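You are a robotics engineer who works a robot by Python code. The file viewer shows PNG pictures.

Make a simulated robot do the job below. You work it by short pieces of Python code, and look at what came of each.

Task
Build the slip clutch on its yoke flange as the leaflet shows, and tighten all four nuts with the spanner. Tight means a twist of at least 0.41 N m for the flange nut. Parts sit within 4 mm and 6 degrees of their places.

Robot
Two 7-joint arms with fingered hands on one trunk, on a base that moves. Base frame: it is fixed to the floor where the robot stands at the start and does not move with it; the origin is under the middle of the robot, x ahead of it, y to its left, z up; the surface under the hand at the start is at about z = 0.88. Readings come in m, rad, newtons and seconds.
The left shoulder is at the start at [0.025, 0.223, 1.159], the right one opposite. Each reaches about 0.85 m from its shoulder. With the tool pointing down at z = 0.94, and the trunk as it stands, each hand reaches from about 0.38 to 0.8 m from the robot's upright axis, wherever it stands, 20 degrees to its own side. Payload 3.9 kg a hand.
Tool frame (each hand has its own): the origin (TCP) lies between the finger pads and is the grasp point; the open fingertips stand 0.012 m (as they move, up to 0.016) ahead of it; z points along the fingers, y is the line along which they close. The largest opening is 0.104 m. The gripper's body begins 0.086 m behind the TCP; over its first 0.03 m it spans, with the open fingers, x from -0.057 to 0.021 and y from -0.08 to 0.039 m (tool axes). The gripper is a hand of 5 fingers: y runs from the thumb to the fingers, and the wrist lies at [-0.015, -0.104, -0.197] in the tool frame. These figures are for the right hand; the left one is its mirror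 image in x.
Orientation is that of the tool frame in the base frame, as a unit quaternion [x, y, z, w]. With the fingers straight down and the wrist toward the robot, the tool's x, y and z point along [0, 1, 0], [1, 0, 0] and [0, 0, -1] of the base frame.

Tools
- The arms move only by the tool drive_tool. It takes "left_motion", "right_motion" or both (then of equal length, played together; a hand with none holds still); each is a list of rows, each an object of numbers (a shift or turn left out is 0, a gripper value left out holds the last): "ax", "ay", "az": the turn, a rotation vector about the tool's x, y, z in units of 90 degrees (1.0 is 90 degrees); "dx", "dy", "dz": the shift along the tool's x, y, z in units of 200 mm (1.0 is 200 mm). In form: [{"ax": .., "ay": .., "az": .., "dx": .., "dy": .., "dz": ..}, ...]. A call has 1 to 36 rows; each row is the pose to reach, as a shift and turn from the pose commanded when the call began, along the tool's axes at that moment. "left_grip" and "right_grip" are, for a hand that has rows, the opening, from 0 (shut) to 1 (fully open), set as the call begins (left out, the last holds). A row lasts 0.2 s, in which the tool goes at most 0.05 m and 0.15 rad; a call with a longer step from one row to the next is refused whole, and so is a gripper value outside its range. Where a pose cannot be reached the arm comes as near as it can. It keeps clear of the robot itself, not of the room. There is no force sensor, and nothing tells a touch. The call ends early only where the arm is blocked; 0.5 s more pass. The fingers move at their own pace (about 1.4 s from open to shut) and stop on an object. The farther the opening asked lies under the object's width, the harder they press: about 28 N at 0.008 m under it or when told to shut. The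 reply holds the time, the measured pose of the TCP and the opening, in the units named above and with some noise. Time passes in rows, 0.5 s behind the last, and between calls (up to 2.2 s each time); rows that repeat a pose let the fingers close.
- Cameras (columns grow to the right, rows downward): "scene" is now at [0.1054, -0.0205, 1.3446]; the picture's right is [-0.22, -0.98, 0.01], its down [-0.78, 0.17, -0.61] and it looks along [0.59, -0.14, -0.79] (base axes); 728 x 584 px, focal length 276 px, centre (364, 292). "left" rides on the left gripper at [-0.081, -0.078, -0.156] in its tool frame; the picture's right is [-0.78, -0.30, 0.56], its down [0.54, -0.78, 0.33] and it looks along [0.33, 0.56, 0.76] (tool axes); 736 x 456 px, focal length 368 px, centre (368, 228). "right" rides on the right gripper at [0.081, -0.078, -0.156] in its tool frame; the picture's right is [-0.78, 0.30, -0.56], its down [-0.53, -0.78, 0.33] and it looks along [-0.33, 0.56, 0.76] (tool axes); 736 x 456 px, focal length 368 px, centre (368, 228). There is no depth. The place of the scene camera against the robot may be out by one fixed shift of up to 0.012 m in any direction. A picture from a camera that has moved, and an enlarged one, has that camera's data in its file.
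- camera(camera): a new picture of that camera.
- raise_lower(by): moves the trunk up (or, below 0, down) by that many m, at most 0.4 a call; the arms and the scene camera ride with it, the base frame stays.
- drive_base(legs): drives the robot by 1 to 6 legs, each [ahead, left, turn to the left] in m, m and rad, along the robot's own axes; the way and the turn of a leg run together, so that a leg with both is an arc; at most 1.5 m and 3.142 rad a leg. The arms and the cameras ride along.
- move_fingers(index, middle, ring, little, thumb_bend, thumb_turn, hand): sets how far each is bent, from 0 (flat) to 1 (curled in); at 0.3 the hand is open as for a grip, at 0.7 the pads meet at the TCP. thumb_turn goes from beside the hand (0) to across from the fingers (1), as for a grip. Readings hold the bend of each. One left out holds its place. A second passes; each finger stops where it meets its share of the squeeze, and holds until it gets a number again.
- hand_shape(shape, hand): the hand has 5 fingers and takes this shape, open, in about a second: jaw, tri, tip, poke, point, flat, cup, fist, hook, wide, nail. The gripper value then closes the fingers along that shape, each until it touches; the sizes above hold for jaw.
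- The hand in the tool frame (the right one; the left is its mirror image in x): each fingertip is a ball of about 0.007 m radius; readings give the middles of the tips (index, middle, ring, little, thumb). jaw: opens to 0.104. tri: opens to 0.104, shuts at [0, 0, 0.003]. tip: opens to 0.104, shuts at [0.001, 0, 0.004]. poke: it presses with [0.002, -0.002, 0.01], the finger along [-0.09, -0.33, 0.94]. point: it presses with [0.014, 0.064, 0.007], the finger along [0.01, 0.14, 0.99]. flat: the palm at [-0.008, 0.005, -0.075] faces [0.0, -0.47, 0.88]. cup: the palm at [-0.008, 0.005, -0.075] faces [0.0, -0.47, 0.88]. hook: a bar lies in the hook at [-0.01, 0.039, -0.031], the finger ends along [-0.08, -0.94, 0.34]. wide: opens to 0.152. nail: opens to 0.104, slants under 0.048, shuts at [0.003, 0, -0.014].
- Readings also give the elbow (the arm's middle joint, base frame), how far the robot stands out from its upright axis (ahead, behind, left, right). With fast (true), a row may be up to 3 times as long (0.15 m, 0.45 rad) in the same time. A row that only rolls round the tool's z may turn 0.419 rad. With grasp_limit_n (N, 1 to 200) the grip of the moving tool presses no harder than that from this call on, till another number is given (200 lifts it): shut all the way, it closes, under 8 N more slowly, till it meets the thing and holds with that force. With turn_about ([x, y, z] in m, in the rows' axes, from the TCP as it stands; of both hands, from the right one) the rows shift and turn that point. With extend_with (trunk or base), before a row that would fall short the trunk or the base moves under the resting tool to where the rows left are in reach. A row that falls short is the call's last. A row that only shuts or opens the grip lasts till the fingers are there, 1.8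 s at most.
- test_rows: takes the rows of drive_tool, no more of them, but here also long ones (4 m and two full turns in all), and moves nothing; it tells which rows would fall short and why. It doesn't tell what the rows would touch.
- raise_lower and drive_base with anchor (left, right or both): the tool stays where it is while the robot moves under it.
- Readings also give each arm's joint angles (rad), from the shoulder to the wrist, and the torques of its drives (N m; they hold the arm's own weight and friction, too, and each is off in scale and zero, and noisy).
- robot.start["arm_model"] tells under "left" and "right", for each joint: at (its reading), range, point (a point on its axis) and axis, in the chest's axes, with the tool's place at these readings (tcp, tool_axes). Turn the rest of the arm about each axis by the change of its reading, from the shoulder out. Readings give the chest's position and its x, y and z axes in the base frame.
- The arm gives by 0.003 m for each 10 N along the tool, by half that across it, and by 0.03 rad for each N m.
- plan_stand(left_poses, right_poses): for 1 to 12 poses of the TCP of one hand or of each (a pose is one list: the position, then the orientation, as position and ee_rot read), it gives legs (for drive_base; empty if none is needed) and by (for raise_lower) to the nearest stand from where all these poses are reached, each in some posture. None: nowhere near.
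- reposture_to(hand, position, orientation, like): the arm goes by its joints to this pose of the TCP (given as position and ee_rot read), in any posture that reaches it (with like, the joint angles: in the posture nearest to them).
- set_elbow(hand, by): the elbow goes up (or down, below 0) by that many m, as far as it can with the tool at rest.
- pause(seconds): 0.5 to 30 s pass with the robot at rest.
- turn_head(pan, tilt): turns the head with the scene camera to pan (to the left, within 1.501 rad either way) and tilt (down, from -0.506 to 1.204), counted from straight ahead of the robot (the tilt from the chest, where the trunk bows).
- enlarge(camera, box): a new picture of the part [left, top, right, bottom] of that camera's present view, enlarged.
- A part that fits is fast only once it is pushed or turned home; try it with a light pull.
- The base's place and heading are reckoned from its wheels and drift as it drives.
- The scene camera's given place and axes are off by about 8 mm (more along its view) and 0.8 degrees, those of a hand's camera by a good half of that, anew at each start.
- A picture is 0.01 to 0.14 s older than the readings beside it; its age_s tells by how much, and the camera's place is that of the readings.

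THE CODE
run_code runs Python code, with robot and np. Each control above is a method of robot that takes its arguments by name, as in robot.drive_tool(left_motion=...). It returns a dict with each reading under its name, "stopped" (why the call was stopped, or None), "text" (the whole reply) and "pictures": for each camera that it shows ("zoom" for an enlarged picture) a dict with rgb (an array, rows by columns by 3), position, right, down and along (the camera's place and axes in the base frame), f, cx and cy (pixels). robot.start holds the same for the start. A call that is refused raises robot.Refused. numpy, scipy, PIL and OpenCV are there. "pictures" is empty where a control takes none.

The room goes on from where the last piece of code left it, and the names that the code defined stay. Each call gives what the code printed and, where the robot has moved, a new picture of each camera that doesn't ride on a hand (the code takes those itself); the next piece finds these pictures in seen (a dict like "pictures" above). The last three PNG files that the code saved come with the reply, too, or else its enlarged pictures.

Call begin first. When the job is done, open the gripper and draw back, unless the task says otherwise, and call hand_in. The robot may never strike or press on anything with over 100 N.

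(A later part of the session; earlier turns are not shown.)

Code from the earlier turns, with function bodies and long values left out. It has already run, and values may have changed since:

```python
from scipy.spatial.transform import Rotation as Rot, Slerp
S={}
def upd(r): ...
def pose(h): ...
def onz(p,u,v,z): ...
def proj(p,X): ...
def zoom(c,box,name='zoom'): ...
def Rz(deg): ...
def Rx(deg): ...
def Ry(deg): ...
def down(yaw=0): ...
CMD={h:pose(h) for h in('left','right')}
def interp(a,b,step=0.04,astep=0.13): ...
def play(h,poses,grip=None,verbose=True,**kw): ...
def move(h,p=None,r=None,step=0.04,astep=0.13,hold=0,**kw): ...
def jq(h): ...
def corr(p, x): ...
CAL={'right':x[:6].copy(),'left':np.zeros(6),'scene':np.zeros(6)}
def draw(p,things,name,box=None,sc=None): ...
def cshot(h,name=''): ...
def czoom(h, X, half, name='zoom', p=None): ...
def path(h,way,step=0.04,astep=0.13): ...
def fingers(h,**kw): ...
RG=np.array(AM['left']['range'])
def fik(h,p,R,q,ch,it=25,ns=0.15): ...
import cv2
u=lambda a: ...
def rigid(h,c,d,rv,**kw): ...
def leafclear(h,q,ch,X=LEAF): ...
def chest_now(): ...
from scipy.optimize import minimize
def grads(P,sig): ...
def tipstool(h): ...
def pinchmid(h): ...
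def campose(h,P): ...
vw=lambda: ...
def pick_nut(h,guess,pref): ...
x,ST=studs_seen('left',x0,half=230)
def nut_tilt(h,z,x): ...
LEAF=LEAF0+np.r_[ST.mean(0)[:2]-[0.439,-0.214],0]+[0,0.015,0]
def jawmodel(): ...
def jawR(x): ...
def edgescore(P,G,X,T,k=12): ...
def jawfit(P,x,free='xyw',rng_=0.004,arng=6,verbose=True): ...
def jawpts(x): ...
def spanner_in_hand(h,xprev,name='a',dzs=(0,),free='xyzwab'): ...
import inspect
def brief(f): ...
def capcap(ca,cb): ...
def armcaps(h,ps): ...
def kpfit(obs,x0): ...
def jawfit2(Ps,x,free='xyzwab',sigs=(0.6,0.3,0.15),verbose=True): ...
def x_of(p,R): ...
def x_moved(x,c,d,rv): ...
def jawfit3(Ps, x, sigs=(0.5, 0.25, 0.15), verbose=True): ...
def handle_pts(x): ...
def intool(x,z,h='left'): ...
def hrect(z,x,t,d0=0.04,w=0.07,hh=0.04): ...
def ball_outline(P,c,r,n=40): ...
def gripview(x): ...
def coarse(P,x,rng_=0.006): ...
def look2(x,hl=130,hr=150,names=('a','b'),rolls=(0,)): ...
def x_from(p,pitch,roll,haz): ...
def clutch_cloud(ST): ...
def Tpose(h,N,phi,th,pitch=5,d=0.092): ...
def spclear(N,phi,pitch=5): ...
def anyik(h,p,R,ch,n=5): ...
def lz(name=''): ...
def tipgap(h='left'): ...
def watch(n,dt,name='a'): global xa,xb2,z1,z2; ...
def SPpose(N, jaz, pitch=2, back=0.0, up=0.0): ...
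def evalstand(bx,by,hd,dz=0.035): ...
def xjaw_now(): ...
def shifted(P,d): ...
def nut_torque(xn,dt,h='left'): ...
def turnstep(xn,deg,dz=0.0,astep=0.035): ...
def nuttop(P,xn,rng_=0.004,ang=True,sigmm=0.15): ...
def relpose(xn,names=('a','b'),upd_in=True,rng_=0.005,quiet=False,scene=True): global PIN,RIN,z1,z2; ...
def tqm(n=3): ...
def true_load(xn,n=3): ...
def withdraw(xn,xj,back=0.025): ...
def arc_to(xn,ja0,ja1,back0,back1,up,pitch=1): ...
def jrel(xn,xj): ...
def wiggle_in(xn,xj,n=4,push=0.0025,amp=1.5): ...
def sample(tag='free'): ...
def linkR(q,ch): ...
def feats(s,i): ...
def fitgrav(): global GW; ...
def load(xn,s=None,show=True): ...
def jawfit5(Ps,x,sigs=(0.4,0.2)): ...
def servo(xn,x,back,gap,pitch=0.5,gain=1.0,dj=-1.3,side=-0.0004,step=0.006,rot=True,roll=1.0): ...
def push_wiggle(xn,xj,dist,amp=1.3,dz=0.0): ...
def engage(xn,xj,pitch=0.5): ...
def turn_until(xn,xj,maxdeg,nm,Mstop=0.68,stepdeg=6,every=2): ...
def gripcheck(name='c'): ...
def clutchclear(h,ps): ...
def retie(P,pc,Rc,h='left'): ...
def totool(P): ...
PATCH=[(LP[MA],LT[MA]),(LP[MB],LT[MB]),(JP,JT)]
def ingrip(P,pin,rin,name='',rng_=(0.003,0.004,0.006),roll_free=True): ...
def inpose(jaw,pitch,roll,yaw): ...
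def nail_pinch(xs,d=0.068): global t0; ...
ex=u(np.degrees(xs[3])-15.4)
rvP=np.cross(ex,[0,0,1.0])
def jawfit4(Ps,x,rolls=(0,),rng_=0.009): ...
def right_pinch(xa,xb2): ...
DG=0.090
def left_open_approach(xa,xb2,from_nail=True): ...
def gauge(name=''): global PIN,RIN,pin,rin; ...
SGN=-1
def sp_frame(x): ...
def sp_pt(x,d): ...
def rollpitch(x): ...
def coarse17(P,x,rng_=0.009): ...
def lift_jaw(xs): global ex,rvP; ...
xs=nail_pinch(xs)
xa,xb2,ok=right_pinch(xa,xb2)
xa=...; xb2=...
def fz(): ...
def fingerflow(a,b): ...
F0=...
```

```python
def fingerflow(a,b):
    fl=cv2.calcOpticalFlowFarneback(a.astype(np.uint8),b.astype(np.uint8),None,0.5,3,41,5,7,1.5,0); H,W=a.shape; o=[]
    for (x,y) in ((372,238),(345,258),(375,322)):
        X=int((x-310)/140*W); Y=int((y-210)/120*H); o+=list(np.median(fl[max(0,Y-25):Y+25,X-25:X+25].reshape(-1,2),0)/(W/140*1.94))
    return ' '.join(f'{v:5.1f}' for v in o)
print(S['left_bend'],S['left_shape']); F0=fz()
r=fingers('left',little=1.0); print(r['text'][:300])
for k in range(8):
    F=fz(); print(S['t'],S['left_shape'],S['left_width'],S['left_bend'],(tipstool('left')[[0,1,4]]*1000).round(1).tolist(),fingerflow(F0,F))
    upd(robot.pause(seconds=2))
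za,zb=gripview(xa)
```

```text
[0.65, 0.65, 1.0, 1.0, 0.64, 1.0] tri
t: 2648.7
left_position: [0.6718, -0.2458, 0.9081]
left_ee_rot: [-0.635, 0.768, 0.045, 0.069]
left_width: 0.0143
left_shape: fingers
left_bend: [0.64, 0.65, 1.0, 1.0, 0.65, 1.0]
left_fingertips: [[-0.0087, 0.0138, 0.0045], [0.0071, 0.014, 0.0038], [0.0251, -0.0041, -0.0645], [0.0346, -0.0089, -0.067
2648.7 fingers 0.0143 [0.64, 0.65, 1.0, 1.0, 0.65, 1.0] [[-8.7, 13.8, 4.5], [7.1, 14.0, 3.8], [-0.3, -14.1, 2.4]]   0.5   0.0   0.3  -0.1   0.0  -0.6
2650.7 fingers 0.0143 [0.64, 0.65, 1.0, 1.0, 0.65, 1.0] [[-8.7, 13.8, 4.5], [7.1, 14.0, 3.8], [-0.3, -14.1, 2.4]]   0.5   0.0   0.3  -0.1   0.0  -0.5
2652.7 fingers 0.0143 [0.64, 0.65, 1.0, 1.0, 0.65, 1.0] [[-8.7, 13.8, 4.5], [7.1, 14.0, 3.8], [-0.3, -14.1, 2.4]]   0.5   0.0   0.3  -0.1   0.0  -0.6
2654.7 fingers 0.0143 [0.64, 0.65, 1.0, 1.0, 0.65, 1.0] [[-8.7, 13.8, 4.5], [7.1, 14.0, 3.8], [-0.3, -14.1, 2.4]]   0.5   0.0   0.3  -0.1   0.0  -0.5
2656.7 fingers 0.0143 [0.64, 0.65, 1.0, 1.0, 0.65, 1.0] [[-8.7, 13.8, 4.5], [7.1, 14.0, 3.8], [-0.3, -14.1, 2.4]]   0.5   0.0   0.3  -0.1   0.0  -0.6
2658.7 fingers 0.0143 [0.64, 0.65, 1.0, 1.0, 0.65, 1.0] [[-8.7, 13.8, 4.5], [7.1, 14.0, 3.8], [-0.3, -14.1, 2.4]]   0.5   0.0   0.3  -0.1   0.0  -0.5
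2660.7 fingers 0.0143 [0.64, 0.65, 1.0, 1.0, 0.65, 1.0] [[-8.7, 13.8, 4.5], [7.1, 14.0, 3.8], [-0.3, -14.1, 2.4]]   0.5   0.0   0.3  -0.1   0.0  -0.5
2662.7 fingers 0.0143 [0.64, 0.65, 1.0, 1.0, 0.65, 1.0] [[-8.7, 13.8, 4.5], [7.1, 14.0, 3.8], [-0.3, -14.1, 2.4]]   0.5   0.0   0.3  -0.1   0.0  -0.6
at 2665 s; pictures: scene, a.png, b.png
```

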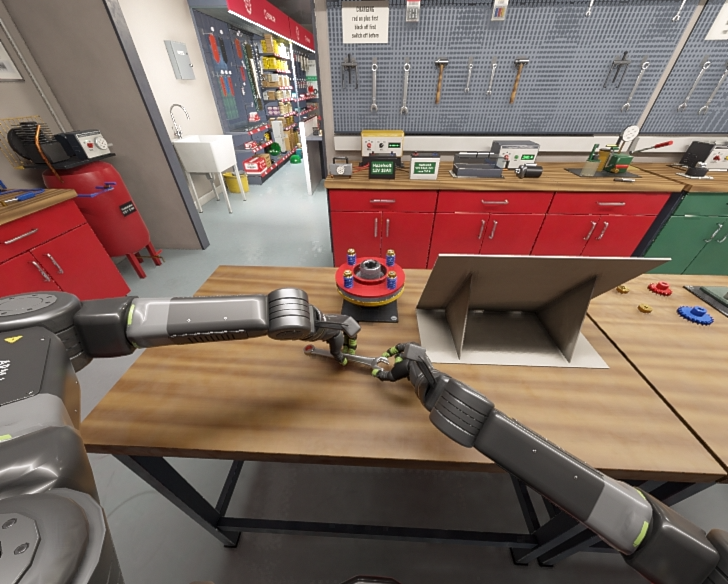

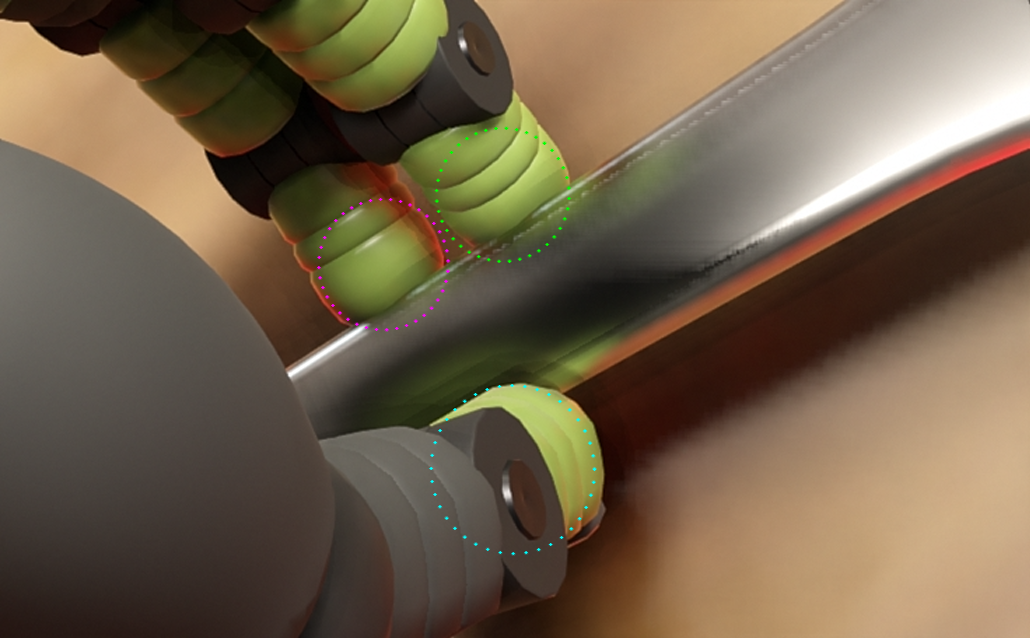

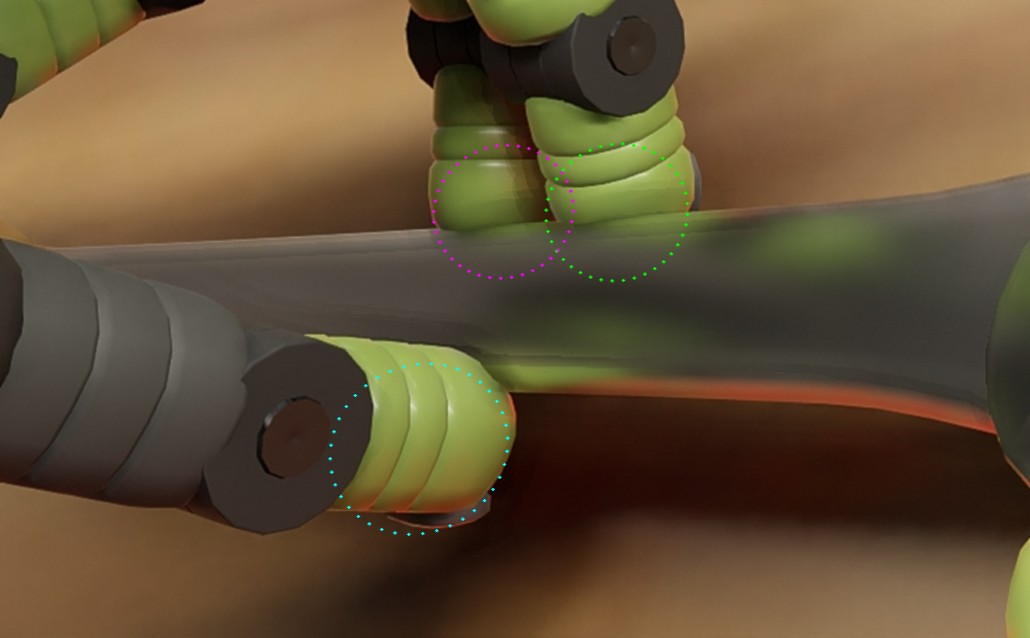

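```python
play('left',[CMD['left']],grip=0.24,grasp_limit_n=10); print(S['left_shape'])
move('left',CMD['left'][0]+CMD['left'][1].apply([0,0,0.0018]),step=0.01,verbose=False)
play('left',[CMD['left']],grip=0.0,verbose=False); play('left',[CMD['left']]*2); print(tipgap())
xa,xb2,z1,z2=look2((xa+xb2)/2,names=('','')); intool(xa,z1)
play('right',[CMD['right']],grip=0.55,verbose=False)
move('right',CMD['right'][0]+0.06*ex+[0,0,0.015],step=0.02,verbose=False); print(tipgap())
xm=(xa+xb2)/2; a_,b_,n_=sp_frame(xm); G2=pose('left')[0]; axp=np.cross(a_,[0,0,1.0]); axp/=np.linalg.norm(axp)
rigid('left',G2,np.array([0,0,0.8945-G2[2]]),-np.radians(9)*axp,step=0.006,astep=0.04); print(tipgap())
P1=cshot('left','a'); P2=czoom('right',pose('left')[0]+[0,0,0.01],200,'b')
```

```text
left at [ 0.672  -0.2458  0.908 ] err mm [ 1.1 -0.7 -0.5] deg [-0.1  0.   0.4] w 0.0236 t 2666.1
tri
left at [ 0.671  -0.2467  0.9061] err mm [ 0.  -1.9 -0.6] deg [-0.1  0.   0.4] w 0.0072 t 2668.9
0.012399999999999994
jaw [ 0.6935 -0.1619  0.9264] az 61.4 pitch,roll,haz [0.5, -2.1, 77.6] diff [-2.8  1.5  1.1] score 0.68
  in tool: jaw mm [-89.   -6.   -5.8] pitch up -9.0 roll -1.1 yaw -1.4 w 0.0072 t 2668.9
0.009499999999999918
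left at [ 0.6713 -0.2443  0.8961] err mm [0.3 0.5 1.1] deg [-0.2  0.1  0.1] w 0.0021 t 2673.0
0.009199999999999986
at 2673 s; pictures: scene, a.png, b.png
```

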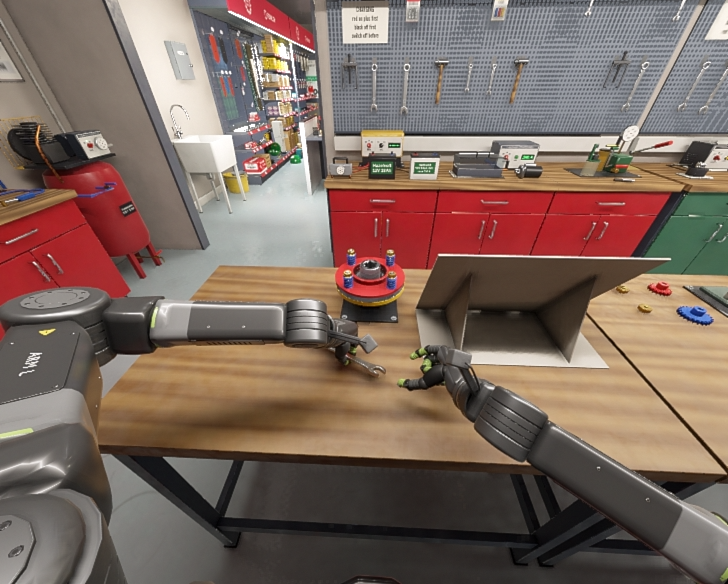

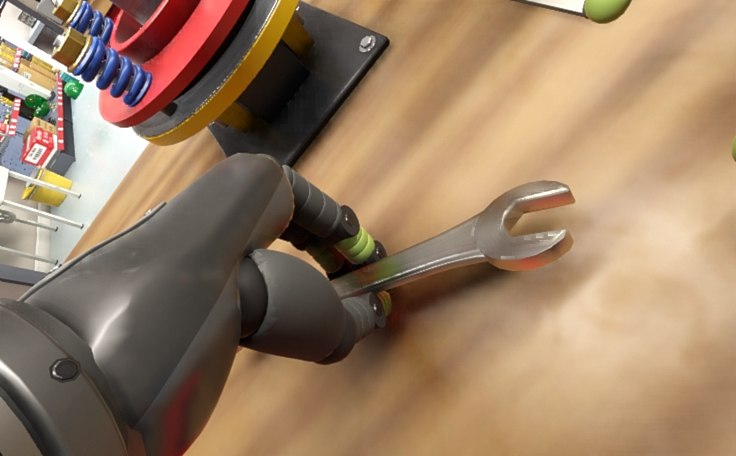

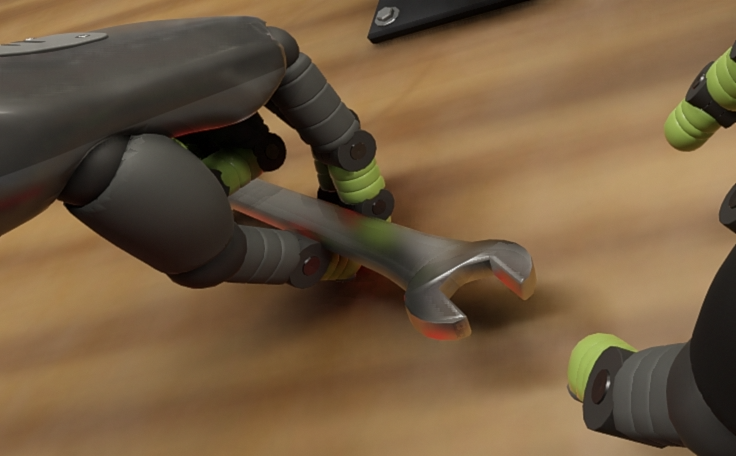

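```python
move('left',CMD['left'][0]+[0,0,-0.0035],step=0.004); print(S['left_bend'],(tipstool('left')[[0,1,4]]*1000).round(1))
b0=S['left_bend'][0]
for b in (0.66,0.62,0.57):
    fingers('left',index=b,middle=b); print(S['left_bend'],(tipstool('left')[[0,1,4]]*1000).round(1).tolist())
P1=cshot('left','a'); P2=czoom('right',pose('left')[0]+[0,0.03,0.01],170,'b')
```

```text
left at [ 0.6717 -0.2466  0.8917] err mm [ 0.7 -1.8  0.2] deg [-0.2  0.1  0.1] w 0.0021 t 2673.6
[0.71, 0.71, 1.0, 1.0, 0.68, 1.0] [[-8.2  4.2  3.6]
 [ 8.7  3.   2.1]
 [ 1.4 -5.6  1.3]]
[0.67, 0.66, 1.0, 1.0, 0.68, 1.0] [[-10.0, 10.7, 3.9], [10.2, 12.8, 4.2], [1.4, -6.7, 2.0]]
[0.61, 0.63, 1.0, 1.0, 0.68, 1.0] [[-10.4, 17.3, 3.8], [10.9, 14.5, 4.0], [1.4, -6.7, 2.0]]
[0.54, 0.56, 1.0, 1.0, 0.69, 1.0] [[-11.1, 25.2, 5.1], [12.5, 25.0, 4.3], [1.4, -6.7, 2.0]]
at 2678 s; pictures: scene, a.png, b.png
```

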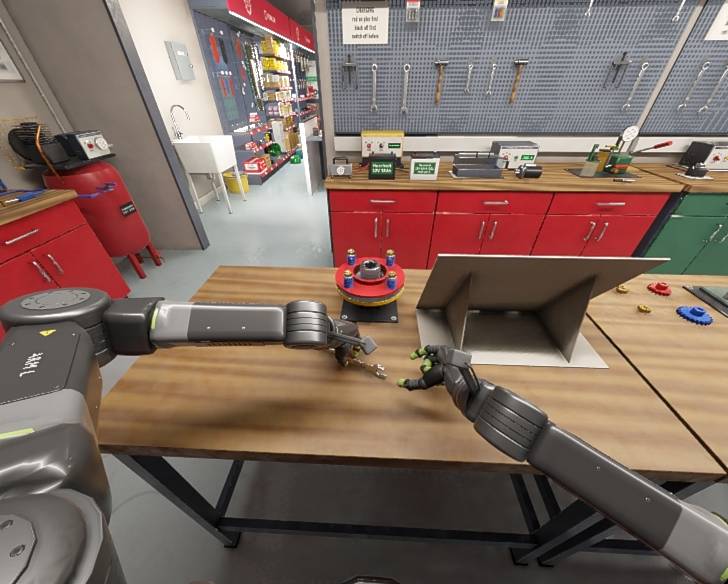

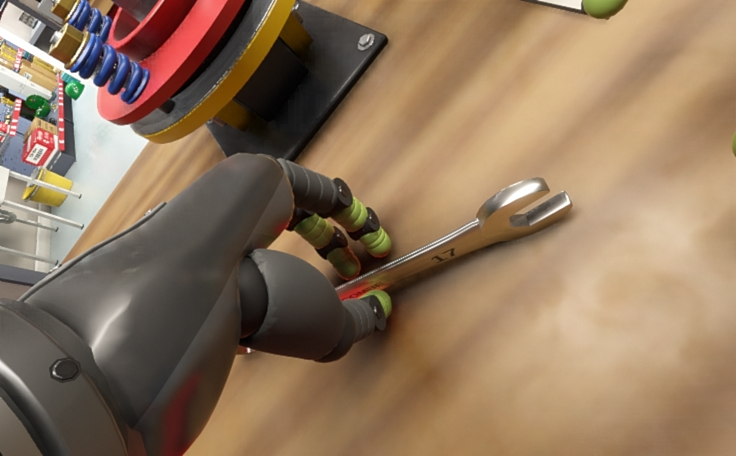

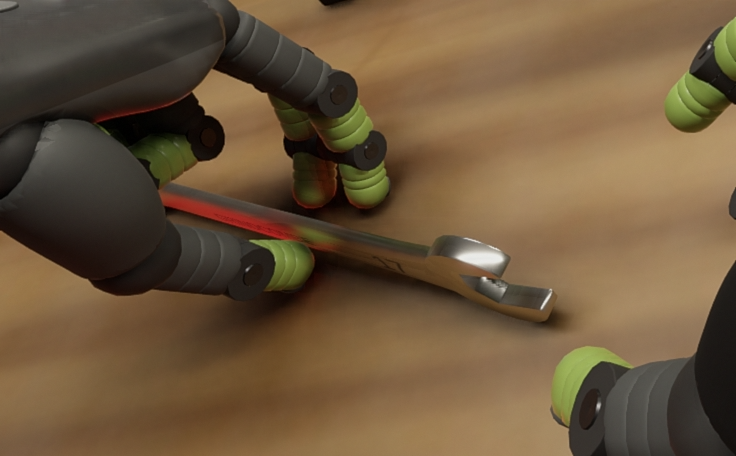

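```python
fingers('left',index=0.38,middle=0.38)
p,R=CMD['left']; fw=R.apply([0,1,0]); fw[2]=0; fw/=np.linalg.norm(fw)
play('left',path('left',[(p+[0,0,0.008]+0.0005*fw,R),(p+[0,0,0.0095]+0.008*fw,R)],0.002))
P1=cshot('left','a'); P2=czoom('right',pose('left')[0]+[0,0.03,0.01],170,'b')
```

```text
left at [ 0.6632 -0.2432  0.9015] err mm [0.1 0.  0.5] deg [-0.1  0.2  0.3] w 0.0405 t 2681.5
at 2682 s; pictures: scene, a.png, b.png
```

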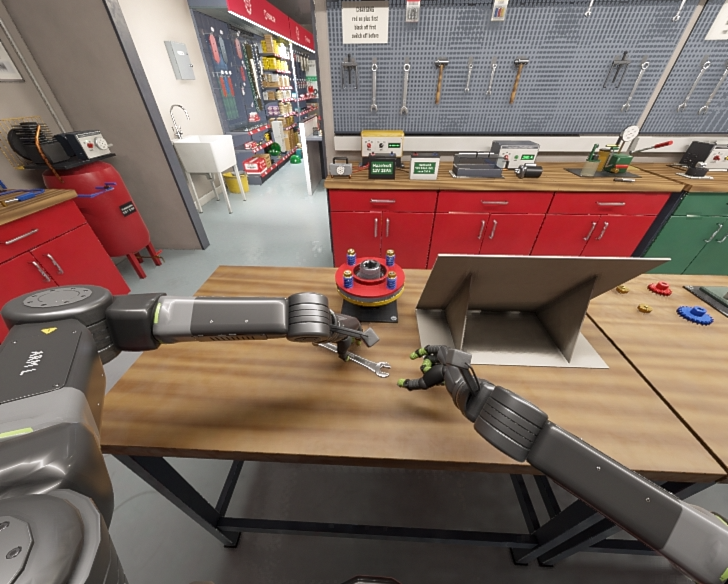

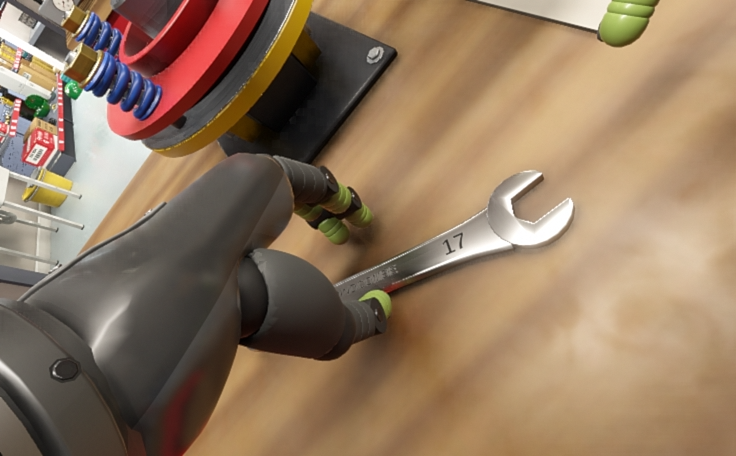

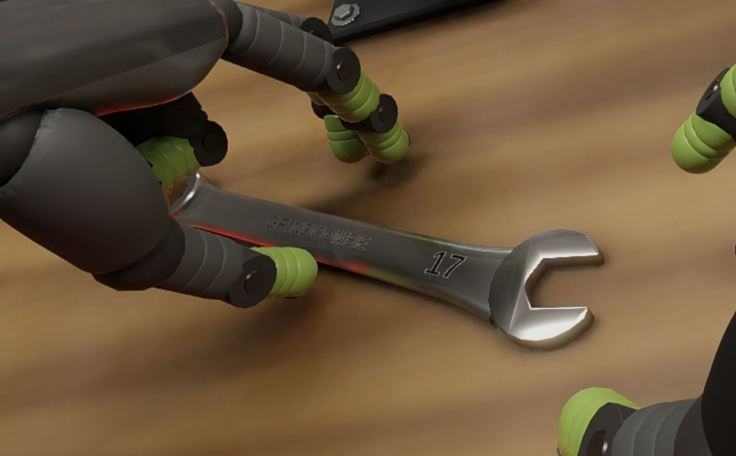

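```python
SGN=1
move('left',CMD['left'][0]+[0.008,0,0.035],step=0.012,verbose=False)
move('right',CMD['right'][0]+0.01*ex+[0,0,0.01],step=0.02,verbose=False)
J0=onz(P1,542,204,0.8868); J1=onz(P1,385,274,0.8868); haz=np.degrees(np.arctan2(*(J0-J1)[1::-1]))-2.5; print(J0,haz)
x0=np.r_[J0,np.radians(haz+15.4),0,0]
z=czoom('left',x0[:3],110,''); x0[:3]=onz(z,*proj(z,coarse17(z,x0,0.008)[1]),0.8868); xs=jawfit(z,x0,'xyw',rng_=0.002); draw(z,[jawpts(xs)],'c',sc=1)
xs=nail_pinch(xs)
xa,xb2,z1,z2=lift_jaw(xs)
```

```text
[ 0.6799 -0.1535  0.8868] 68.77053535983868
jaw [ 0.6783 -0.1538  0.8868] az 87.7 tilt [0. 0.] score 0.685
clutch clearance 0.054
jaw [ 0.6774 -0.1544  0.8868] az 86.2 tilt [0. 0.] score 0.647
err [-0.0047  0.0026 -0.017 ]
[ 0.6573 -0.2187  0.8869] [-0.8  0.4 -1.1]
[ 0.6561 -0.2195  0.8874] [-0.8  0.2  1.4]
[ 0.6562 -0.2191  0.8879] [-1.7 -0.4  3.4]
left at [ 0.6568 -0.2203  0.8728] err mm [ 1.4 -0.6  1.4] deg [0.  0.  0.1] w 0.0128 t 2693.9
left at [ 0.6571 -0.2226  0.898 ] err mm [ 0.5 -1.1 -0.4] deg [-0.1  0.1  0.3] w 0.0134 t 2697.0
(np.float64(0.089), (5, 7))
jaw [ 0.6739 -0.1601  0.9233] az 86.5 pitch,roll,haz [8.7, 0.0, 70.3] diff [-2.3  1.1  0.7] score 0.618
at 2698 s; pictures: scene, c.png, a.png, b.png
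```

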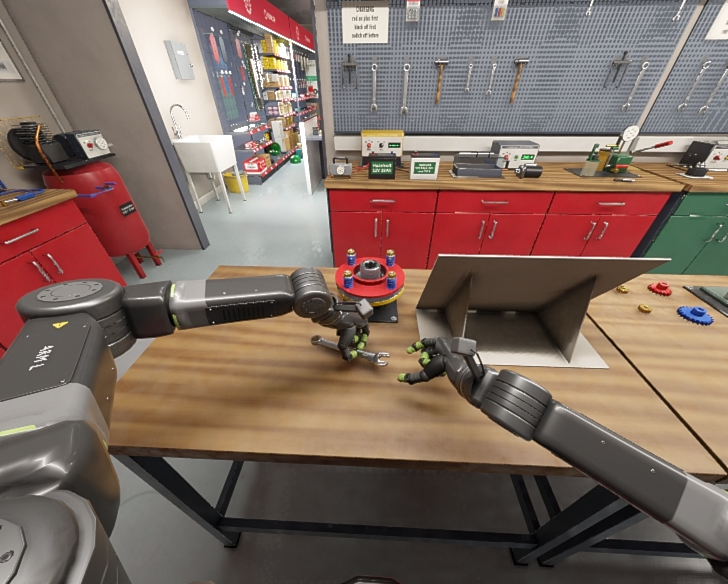

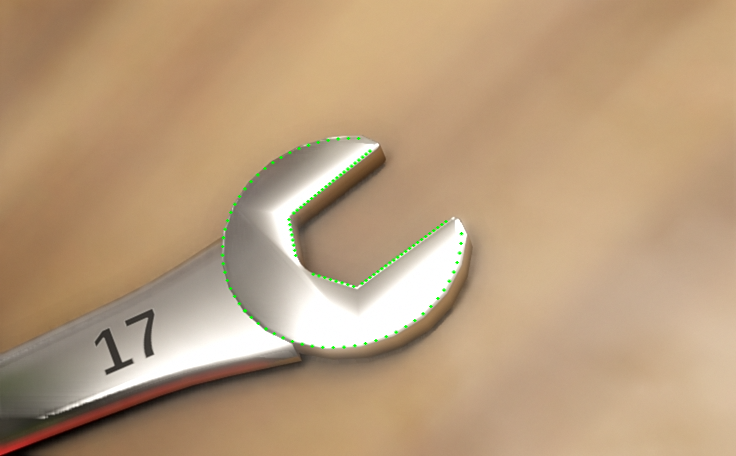

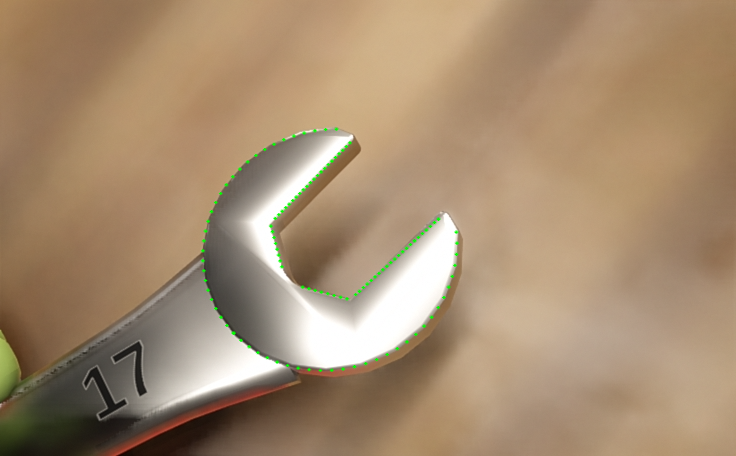

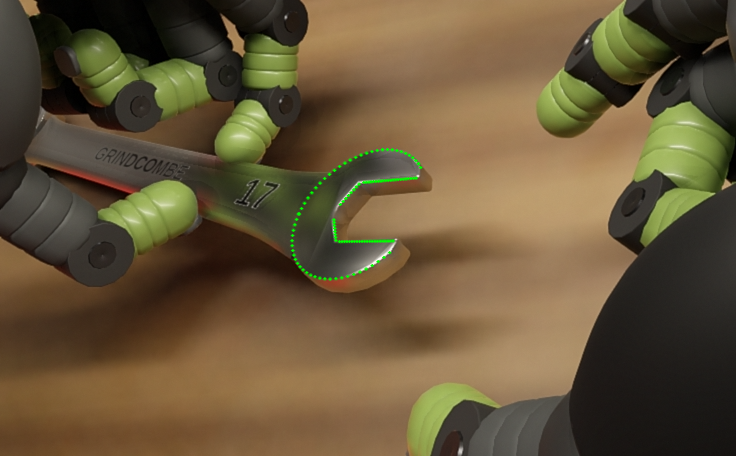

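```python
xa,xb2,ok=right_pinch(xa,xb2); print(ok,S['right_width'])
def set_depth(pin,rin,ztar=1.5,ytar=0.0):
    for k in range(3):
        gs=[]
        for j in range(3):
            pin,rin,g=ingrip(lz(),pin,rin,rng_=(0.002,0.002,0.002)); gs.append(g)
        g=np.median(gs,0); d=np.array([0,g[1]-ytar/1000,g[2]-ztar/1000]); print('median',(g*1000).round(1))
        if abs(d[2])<0.0004 and abs(d[1])<0.0012: break
        move('left',CMD['left'][0]+CMD['left'][1].apply(d),step=0.01,verbose=False); pin=pin-d
    return pin,rin
if ok:
    xa,xb2,(pin,rin,g)=left_open_approach(xa,xb2)
    pin,rin=set_depth(pin,rin)
    xa,xb2,z1,z2=look2((xa+xb2)/2,names=('','')); intool(xa,z1); za,zb=gripview(xa); print(S['right_width'])
```

```text
(np.float64(0.043), (5, 7))
right at [ 0.6763 -0.1516  0.9235] err mm [-0.4 -1.8 -0.8] deg [0.2 0.1 0.2] w 0.0577 t 2698.9
jaw [ 0.6749 -0.1608  0.9249] az 86.6 pitch,roll,haz [9.3, -0.7, 70.4] diff [-0.9  0.7  0.3] score 0.634
d [-0.0014 -0.0086 -0.0029]
right at [ 0.6754 -0.1595  0.9216] err mm [ 0.2 -1.1  0.2] deg [0.1 0.1 0.1] w 0.0438 t 2699.8
jaw [ 0.6751 -0.1606  0.9242] az 86.8 pitch,roll,haz [8.8, -0.8, 70.6] diff [-0.5  0.5  0.1] score 0.636
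d [-0.0007 -0.0004 -0.0004]
right at [ 0.6749 -0.16    0.9201] err mm [ 0.1 -1.3 -1.1] deg [0.1 0.  0. ] w 0.0334 t 2702.3
jaw [ 0.6755 -0.161   0.9256] az 86.0 pitch,roll,haz [9.4, -0.5, 69.9] diff [-1.   0.5  0.5] score 0.63
True 0.0334
jaw [ 0.6757 -0.1613  0.9255] az 86.9 pitch,roll,haz [8.8, -0.9, 70.8] diff [-1.   0.6  0.3] score 0.628
left at [ 0.6517 -0.2463  0.9102] err mm [ 1.3 -0.4 -1.2] deg [-0.3 -0.1 -0.2] w 0.0311 t 2710.6
jaw [ 0.6751 -0.1612  0.9242] az 87.4 pitch,roll,haz [9.3, -0.7, 71.3] diff [-0.6  0.4  0.2] score 0.659
  in tool: jaw mm [-91.1   6.2   0.4] pitch up 0.8 roll -2.3 yaw 0.6 w 0.0311 t 2710.6
  GRIP top z 4.8 y 2.5 | jaw [-91.3   7.9   3.5] pitch 0.9 roll -0.4 yaw 0.6 scores [0.46, 0.79, 0.65]
  GRIP top z 4.9 y 2.5 | jaw [-91.3   7.7   3.1] pitch 1.1 roll -0.7 yaw 0.4 scores [0.47, 0.79, 0.65]
  GRIP top z 4.7 y 2.4 | jaw [-91.3   7.6   2.9] pitch 1.2 roll -0.8 yaw 0.4 scores [0.47, 0.8, 0.65]
  GRIP top z 4.7 y 2.4 | jaw [-91.4   7.4   2.6] pitch 1.4 roll -1.1 yaw 0.3 scores [0.47, 0.8, 0.65]
median [0.  2.4 4.7]
  GRIP top z 2.8 y -0.6 | jaw [-91.4   4.2  -0.7] pitch 2.3 roll -1.0 yaw 0.2 scores [0.4, 0.78, 0.64]
  GRIP top z 1.6 y -0.7 | jaw [-91.5   4.3  -0.5] pitch 1.4 roll -0.9 yaw 0.3 scores [0.46, 0.8, 0.65]
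  GRIP top z 1.6 y -0.7 | jaw [-91.5   4.3  -0.5] pitch 1.4 roll -0.9 yaw 0.3 scores [0.46, 0.8, 0.65]
median [ 0.  -0.7  1.6]
jaw [ 0.6749 -0.1612  0.9242] az 87.7 pitch,roll,haz [9.1, -1.1, 71.6] diff [-0.6  0.3  0.2] score 0.664
  in tool: jaw mm [-91.2   3.   -3. ] pitch up 0.5 roll -2.6 yaw 1.0 w 0.0311 t 2711.1
0.0333
at 2711 s; pictures: scene, a.png, b.png
```

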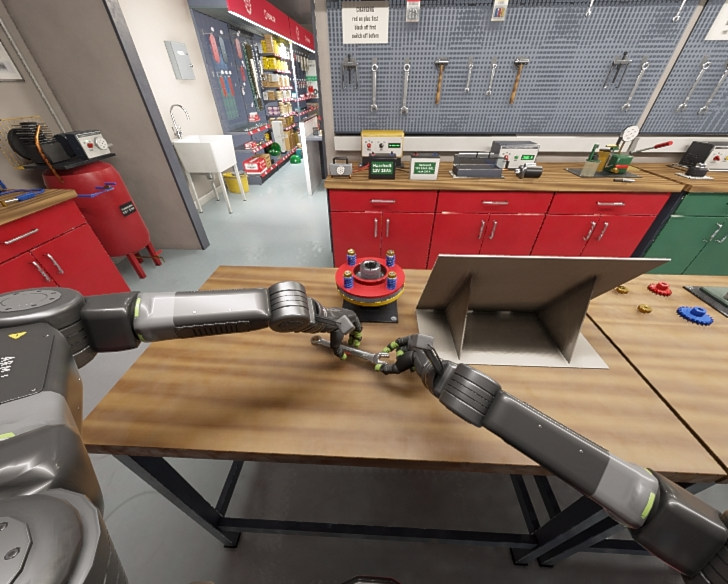

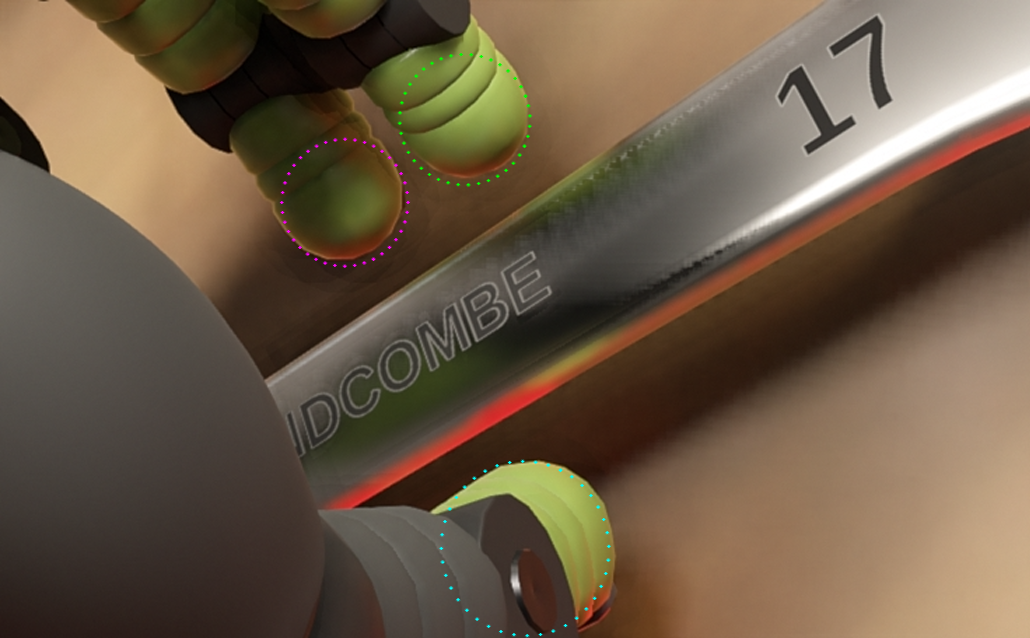

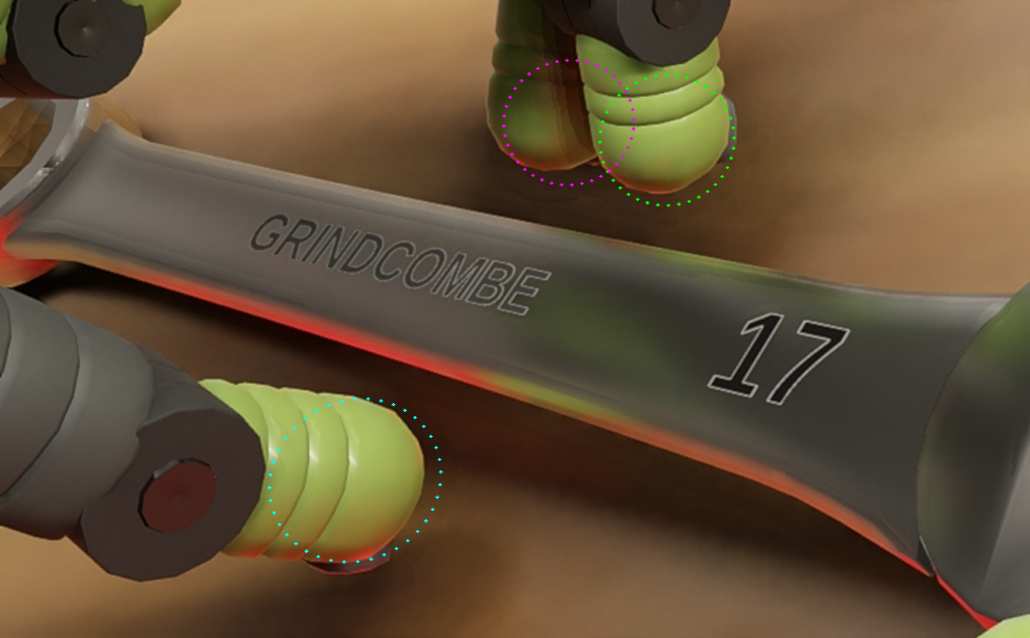

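```python
play('left',[CMD['left']],grip=0.0,grasp_limit_n=10,verbose=False); play('left',[CMD['left']]*2); gauge()
xa,xb2,z1,z2=look2((xa+xb2)/2,names=('',''))
assert tipgap()>0.025
play('right',[CMD['right']],grip=0.55,verbose=False)
move('right',CMD['right'][0]+0.05*ex+[0,0,0.010],step=0.02,verbose=False); gauge()
xm=(xa+xb2)/2; a_,b_,n_=sp_frame(xm); G2=sp_pt(xm,DG); axp=np.cross(a_,[0,0,1.0]); axp/=np.linalg.norm(axp)
rigid('left',G2,np.array([0,0,0.8950-G2[2]]),-np.radians(9)*axp,step=0.006,astep=0.04); gauge()
play('left',[CMD['left']]*4,grip=0.0,grasp_limit_n=16,verbose=False); gauge()
if tipgap()>0.0245:
    fingers('left',little=1.0); gauge(); upd(robot.pause(seconds=5)); gauge('a'); Zref=lz()
```

```text
left at [ 0.6487 -0.2453  0.9069] err mm [ 0.5 -0.7 -1.4] deg [-0.2 -0.  -0.1] w 0.0125 t 2713.4
  GRIP top z 2.6 y -1.4 | jaw [-91.2   4.9   1.7] pitch 0.6 roll -0.4 yaw 1.1 scores [0.45, 0.79, 0.62]
     tips y [ 12.5  12.6 -15.8] z [4.4 4.6 2.9] w 0.0125 t 2713.4
jaw [ 0.6751 -0.1614  0.924 ] az 88.0 pitch,roll,haz [9.2, -0.8, 71.9] diff [-0.4  0.1  0.2] score 0.663
  GRIP top z 2.8 y -1.5 | jaw [-91.5   3.1   3.8] pitch -0.6 roll 0.0 yaw 0.0 scores [0.45, 0.8, 0.64]
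     tips y [ 12.5  12.6 -15.8] z [4.4 4.6 2.9] w 0.0123 t 2716.2
left at [ 0.648  -0.245   0.8957] err mm [-0.2 -0.4 -1. ] deg [ 0.1 -0.1  0.1] w 0.0123 t 2717.4
  GRIP top z 2.1 y -1.9 | jaw [-92.    1.7   1.8] pitch 0.2 roll 0.2 yaw -0.6 scores [0.48, 0.81, 0.65]
     tips y [ 12.5  12.6 -15.8] z [4.4 4.6 2.9] w 0.0123 t 2717.4
  GRIP top z 2.5 y -1.0 | jaw [-91.7   4.4   2.7] pitch -0.1 roll 0.0 yaw 0.6 scores [0.46, 0.8, 0.67]
     tips y [ 12.5  12.6 -14.6] z [4.4 4.6 2.6] w 0.0111 t 2718.3
  GRIP top z 2.1 y -1.3 | jaw [-91.9   4.2   1.8] pitch 0.2 roll -0.6 yaw 0.6 scores [0.45, 0.8, 0.62]
     tips y [ 12.5  12.6 -14.6] z [4.4 4.6 2.6] w 0.0137 t 2719.2
  GRIP top z 3.1 y -0.8 | jaw [-91.3   5.4   4.5] pitch -0.9 roll 0.7 yaw 1.0 scores [0.46, 0.8, 0.59]
     tips y [ 12.5  12.6 -14.6] z [4.4 4.6 2.6] w 0.0137 t 2724.2
at 2724 s; pictures: scene, a.png
```

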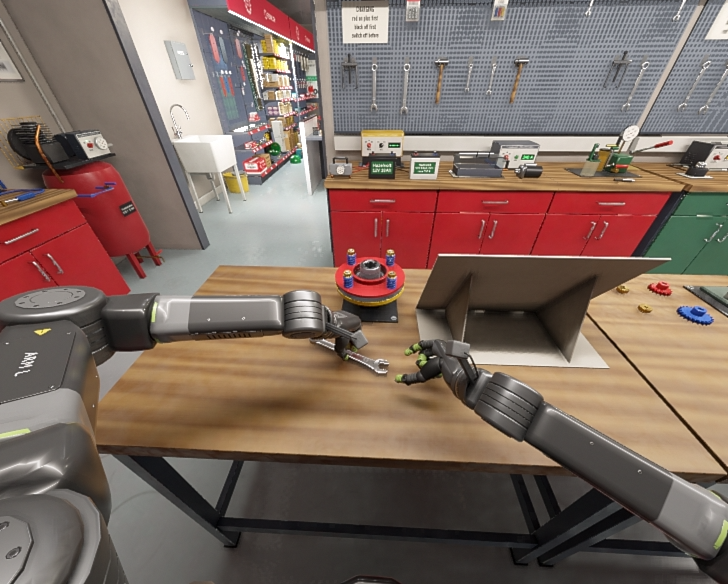

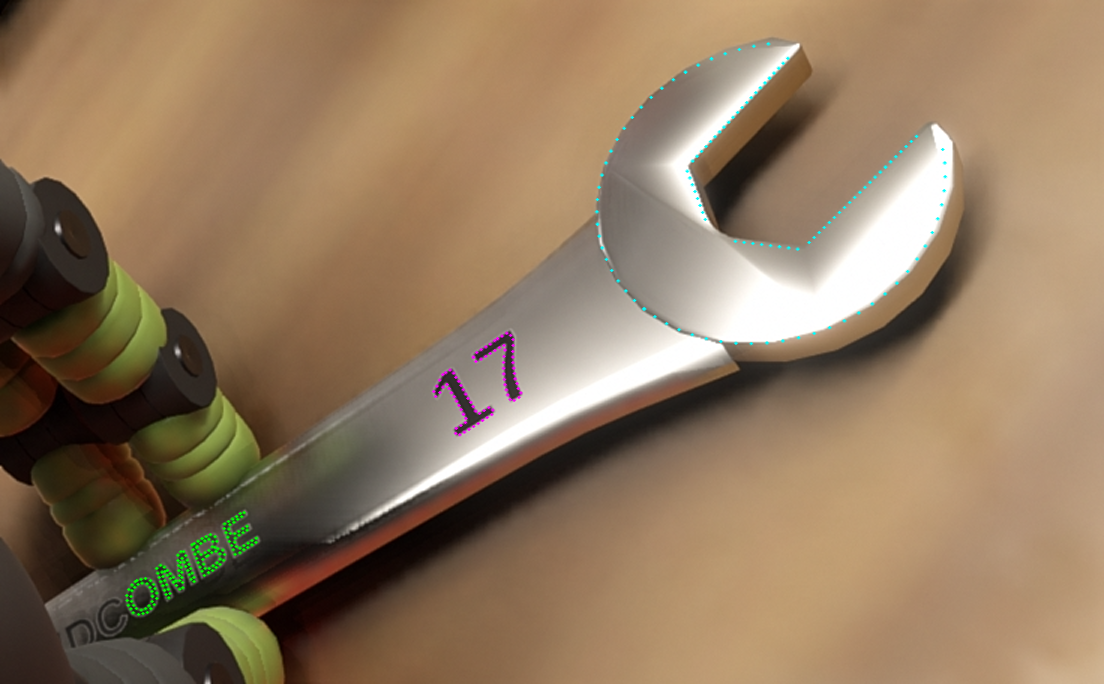

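```python
BOX1=[335,215,475,302]
def lz1():
    z=dict(zoom('left',BOX1,'')); z['h']='left'; z['zoom']=True; return totool(corr(z,CAL['left']))
def patch_shift(Q,X,T,rg=0.003):
    G=grads(Q,1.5); g=np.arange(-rg,rg+1e-9,0.0002); ea,eb=np.array([-1.0,0,0]),np.array([0,1.0,0])
    s,i,j=max((edgescore(Q,G,X+i*ea+j*eb,T),i,j) for i in g for j in g)
    r=minimize(lambda v:-edgescore(Q,G,X+(i+v[0]*1e-4)*ea+(j+v[1]*1e-4)*eb,T),[0,0],method='Nelder-Mead',options=dict(initial_simplex=[[0,0],[1,0],[0,1]],xatol=0.05))
    return np.array([i*1000+r.x[0]*0.1,j*1000+r.x[1]*0.1]),-r.fun
def gauge2(setref=False):
    global GREF
    Q=lz1()
    if setref: GREF=dict(p=pin.copy(),R=rin,s=[np.zeros(2)]*2)
    o=[patch_shift(Q,GREF['p']+GREF['R'].apply(X),GREF['R'].apply(T),rg) for (X,T),rg in zip(PATCH[:2],(0.003,0.005))]
    if setref: GREF['s']=[a for a,_ in o]; GREF['Q']=Q
    dl,d7=o[0][0]-GREF['s'][0],o[1][0]-GREF['s'][1]
    print(f'  GAUGE letters along {dl[0]:.2f} across {dl[1]:.2f} | 17 along {d7[0]:.2f} across {d7[1]:.2f} | sunk by across {-dl[1]/0.49:.1f}, by scale {(dl[0]-d7[0])/0.25:.1f} mm  sc {o[0][1]:.2f} {o[1][1]:.2f} t {S["t"]}'); return dl,d7,Q
gauge2(True); upd(robot.pause(seconds=5)); gauge2(); upd(robot.pause(seconds=5)); gauge2()
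xq=x_moved(xm,G2,np.array([0,0,0.8950-G2[2]]),-np.radians(9)*axp)
xa,xb2,z1,z2=look2(xq,names=('','')); intool(xa,z1); pc,Rc=campose('left',z1); PIN=Rc.inv().apply(xa[:3]-pc); RIN=Rc.inv()*jawR(xa)
def xtarget(N,jaz,pitch,back=0.0,gap=0.001,side=0.0,roll=0.0):
    Rj=Rz(jaz)*Ry(pitch)*Rx(roll); g=gap+0.0081*np.tan(np.radians(max(pitch,0)))
    return x_of(np.r_[N[:2],N[2]-0.008+0.0065+g]-back*Rj.apply([1,0,0])+side*u(jaz+90),Rj)
def SPpose(N,jaz,pitch=1,back=0.0,up=0.0):
    x=xtarget(N,jaz,pitch,back,0.001+up); Rt=jawR(x)*RIN.inv(); return x[:3]-Rt.apply(PIN),Rt
NUT={k:np.r_[ST[i,:2]+[0.0015,-0.0046],1.0276,np.radians(c),0,0] for i,(k,c) in enumerate(zip('ABCD',(45.4,6.7,10.8,52)))}; NUT['D'][2]=1.0271
def swing(nm,pitch,ch,j0=130):
    q0=jq('left')
    for p,R in interp(CMD['left'],(CMD['left'][0]+[0,-0.05,0.18],CMD['left'][1]),0.05,0.15)+interp((CMD['left'][0]+[0,-0.05,0.18],CMD['left'][1]),SPpose(NUT[nm],j0,pitch),0.05,0.15): q0,e,_=fik('left',p,R,q0,ch,it=12)
    out={}
    for sgn in (1,-1):
        q=q0
        for j in range(j0,j0+sgn*75,sgn*10):
            ok=True
            for bk in (0.022,0):
                q2,e,P_=fik('left',*SPpose(NUT[nm],j,pitch,bk),q,ch,it=25); mg=min((q2-RG[:,0]).min(),(RG[:,1]-q2).min()); ok=ok and e<0.002 and mg>0.1
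            if not ok: break
            q=q2; out[j]=f'{j}(m{mg:.1f},L{leafclear("left",q,ch,LEAF)*1000:.0f})'
    print(nm,pitch,' '.join(out[k] for k in sorted(out)))
for nm,pt in (('A',12),('B',12),('C',1),('D',1)): swing(nm,pt,chest_now())
print(S['chest position'])
```

```text
GAUGE letters along 0.00 across 0.00 | 17 along 0.00 across 0.00 | sunk by across -0.0, by scale 0.0 mm  sc 0.54 0.82 t 2724.2
  GAUGE letters along -0.00 across 0.00 | 17 along 0.00 across 0.00 | sunk by across -0.0, by scale -0.0 mm  sc 0.57 0.84 t 2729.2
  GAUGE letters along 0.00 across 0.00 | 17 along -0.00 across -0.00 | sunk by across -0.0, by scale 0.0 mm  sc 0.57 0.84 t 2734.2
jaw [ 0.6742 -0.1597  0.8948] az 87.9 pitch,roll,haz [-1.0, 0.2, 71.7] diff [-0.6  0.3  0.1] score 0.663
  in tool: jaw mm [-91.4   4.4   2.6] pitch up -0.8 roll -1.2 yaw 0.8 w 0.0137 t 2734.2
A 12 60(m0.8,L113) 70(m0.8,L100) 80(m0.8,L87) 90(m0.8,L74) 100(m0.7,L62) 110(m0.6,L52) 120(m0.5,L46) 130(m0.4,L43) 140(m0.3,L45) 150(m0.2,L47) 160(m0.2,L48) 170(m0.2,L40) 180(m0.1,L29)
B 12 100(m0.2,L139) 110(m0.5,L134) 120(m0.6,L132) 130(m0.6,L129) 140(m0.5,L112) 150(m0.4,L97) 160(m0.3,L79)
C 1 100(m0.6,L232) 110(m0.8,L218) 120(m0.8,L205) 130(m0.7,L194) 140(m0.6,L185) 150(m0.5,L178) 160(m0.4,L154) 170(m0.3,L133) 180(m0.2,L117) 190(m0.2,L107)
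D 1 60(m0.6,L236) 70(m0.8,L231) 80(m0.9,L218) 90(m0.9,L205) 100(m0.9,L191) 110(m0.8,L176) 120(m0.7,L161) 130(m0.5,L147) 140(m0.4,L134) 150(m0.3,L123) 160(m0.2,L114) 170(m0.2,L109) 180(m0.1,L94) 190(m0.1,L73) 200(m0.1,L56)
[1.199, -0.1022, 1.1935]
at 2734 s; pictures: scene, 3825_zoom.png, 3827_zoom.png, 3829_zoom.png
```

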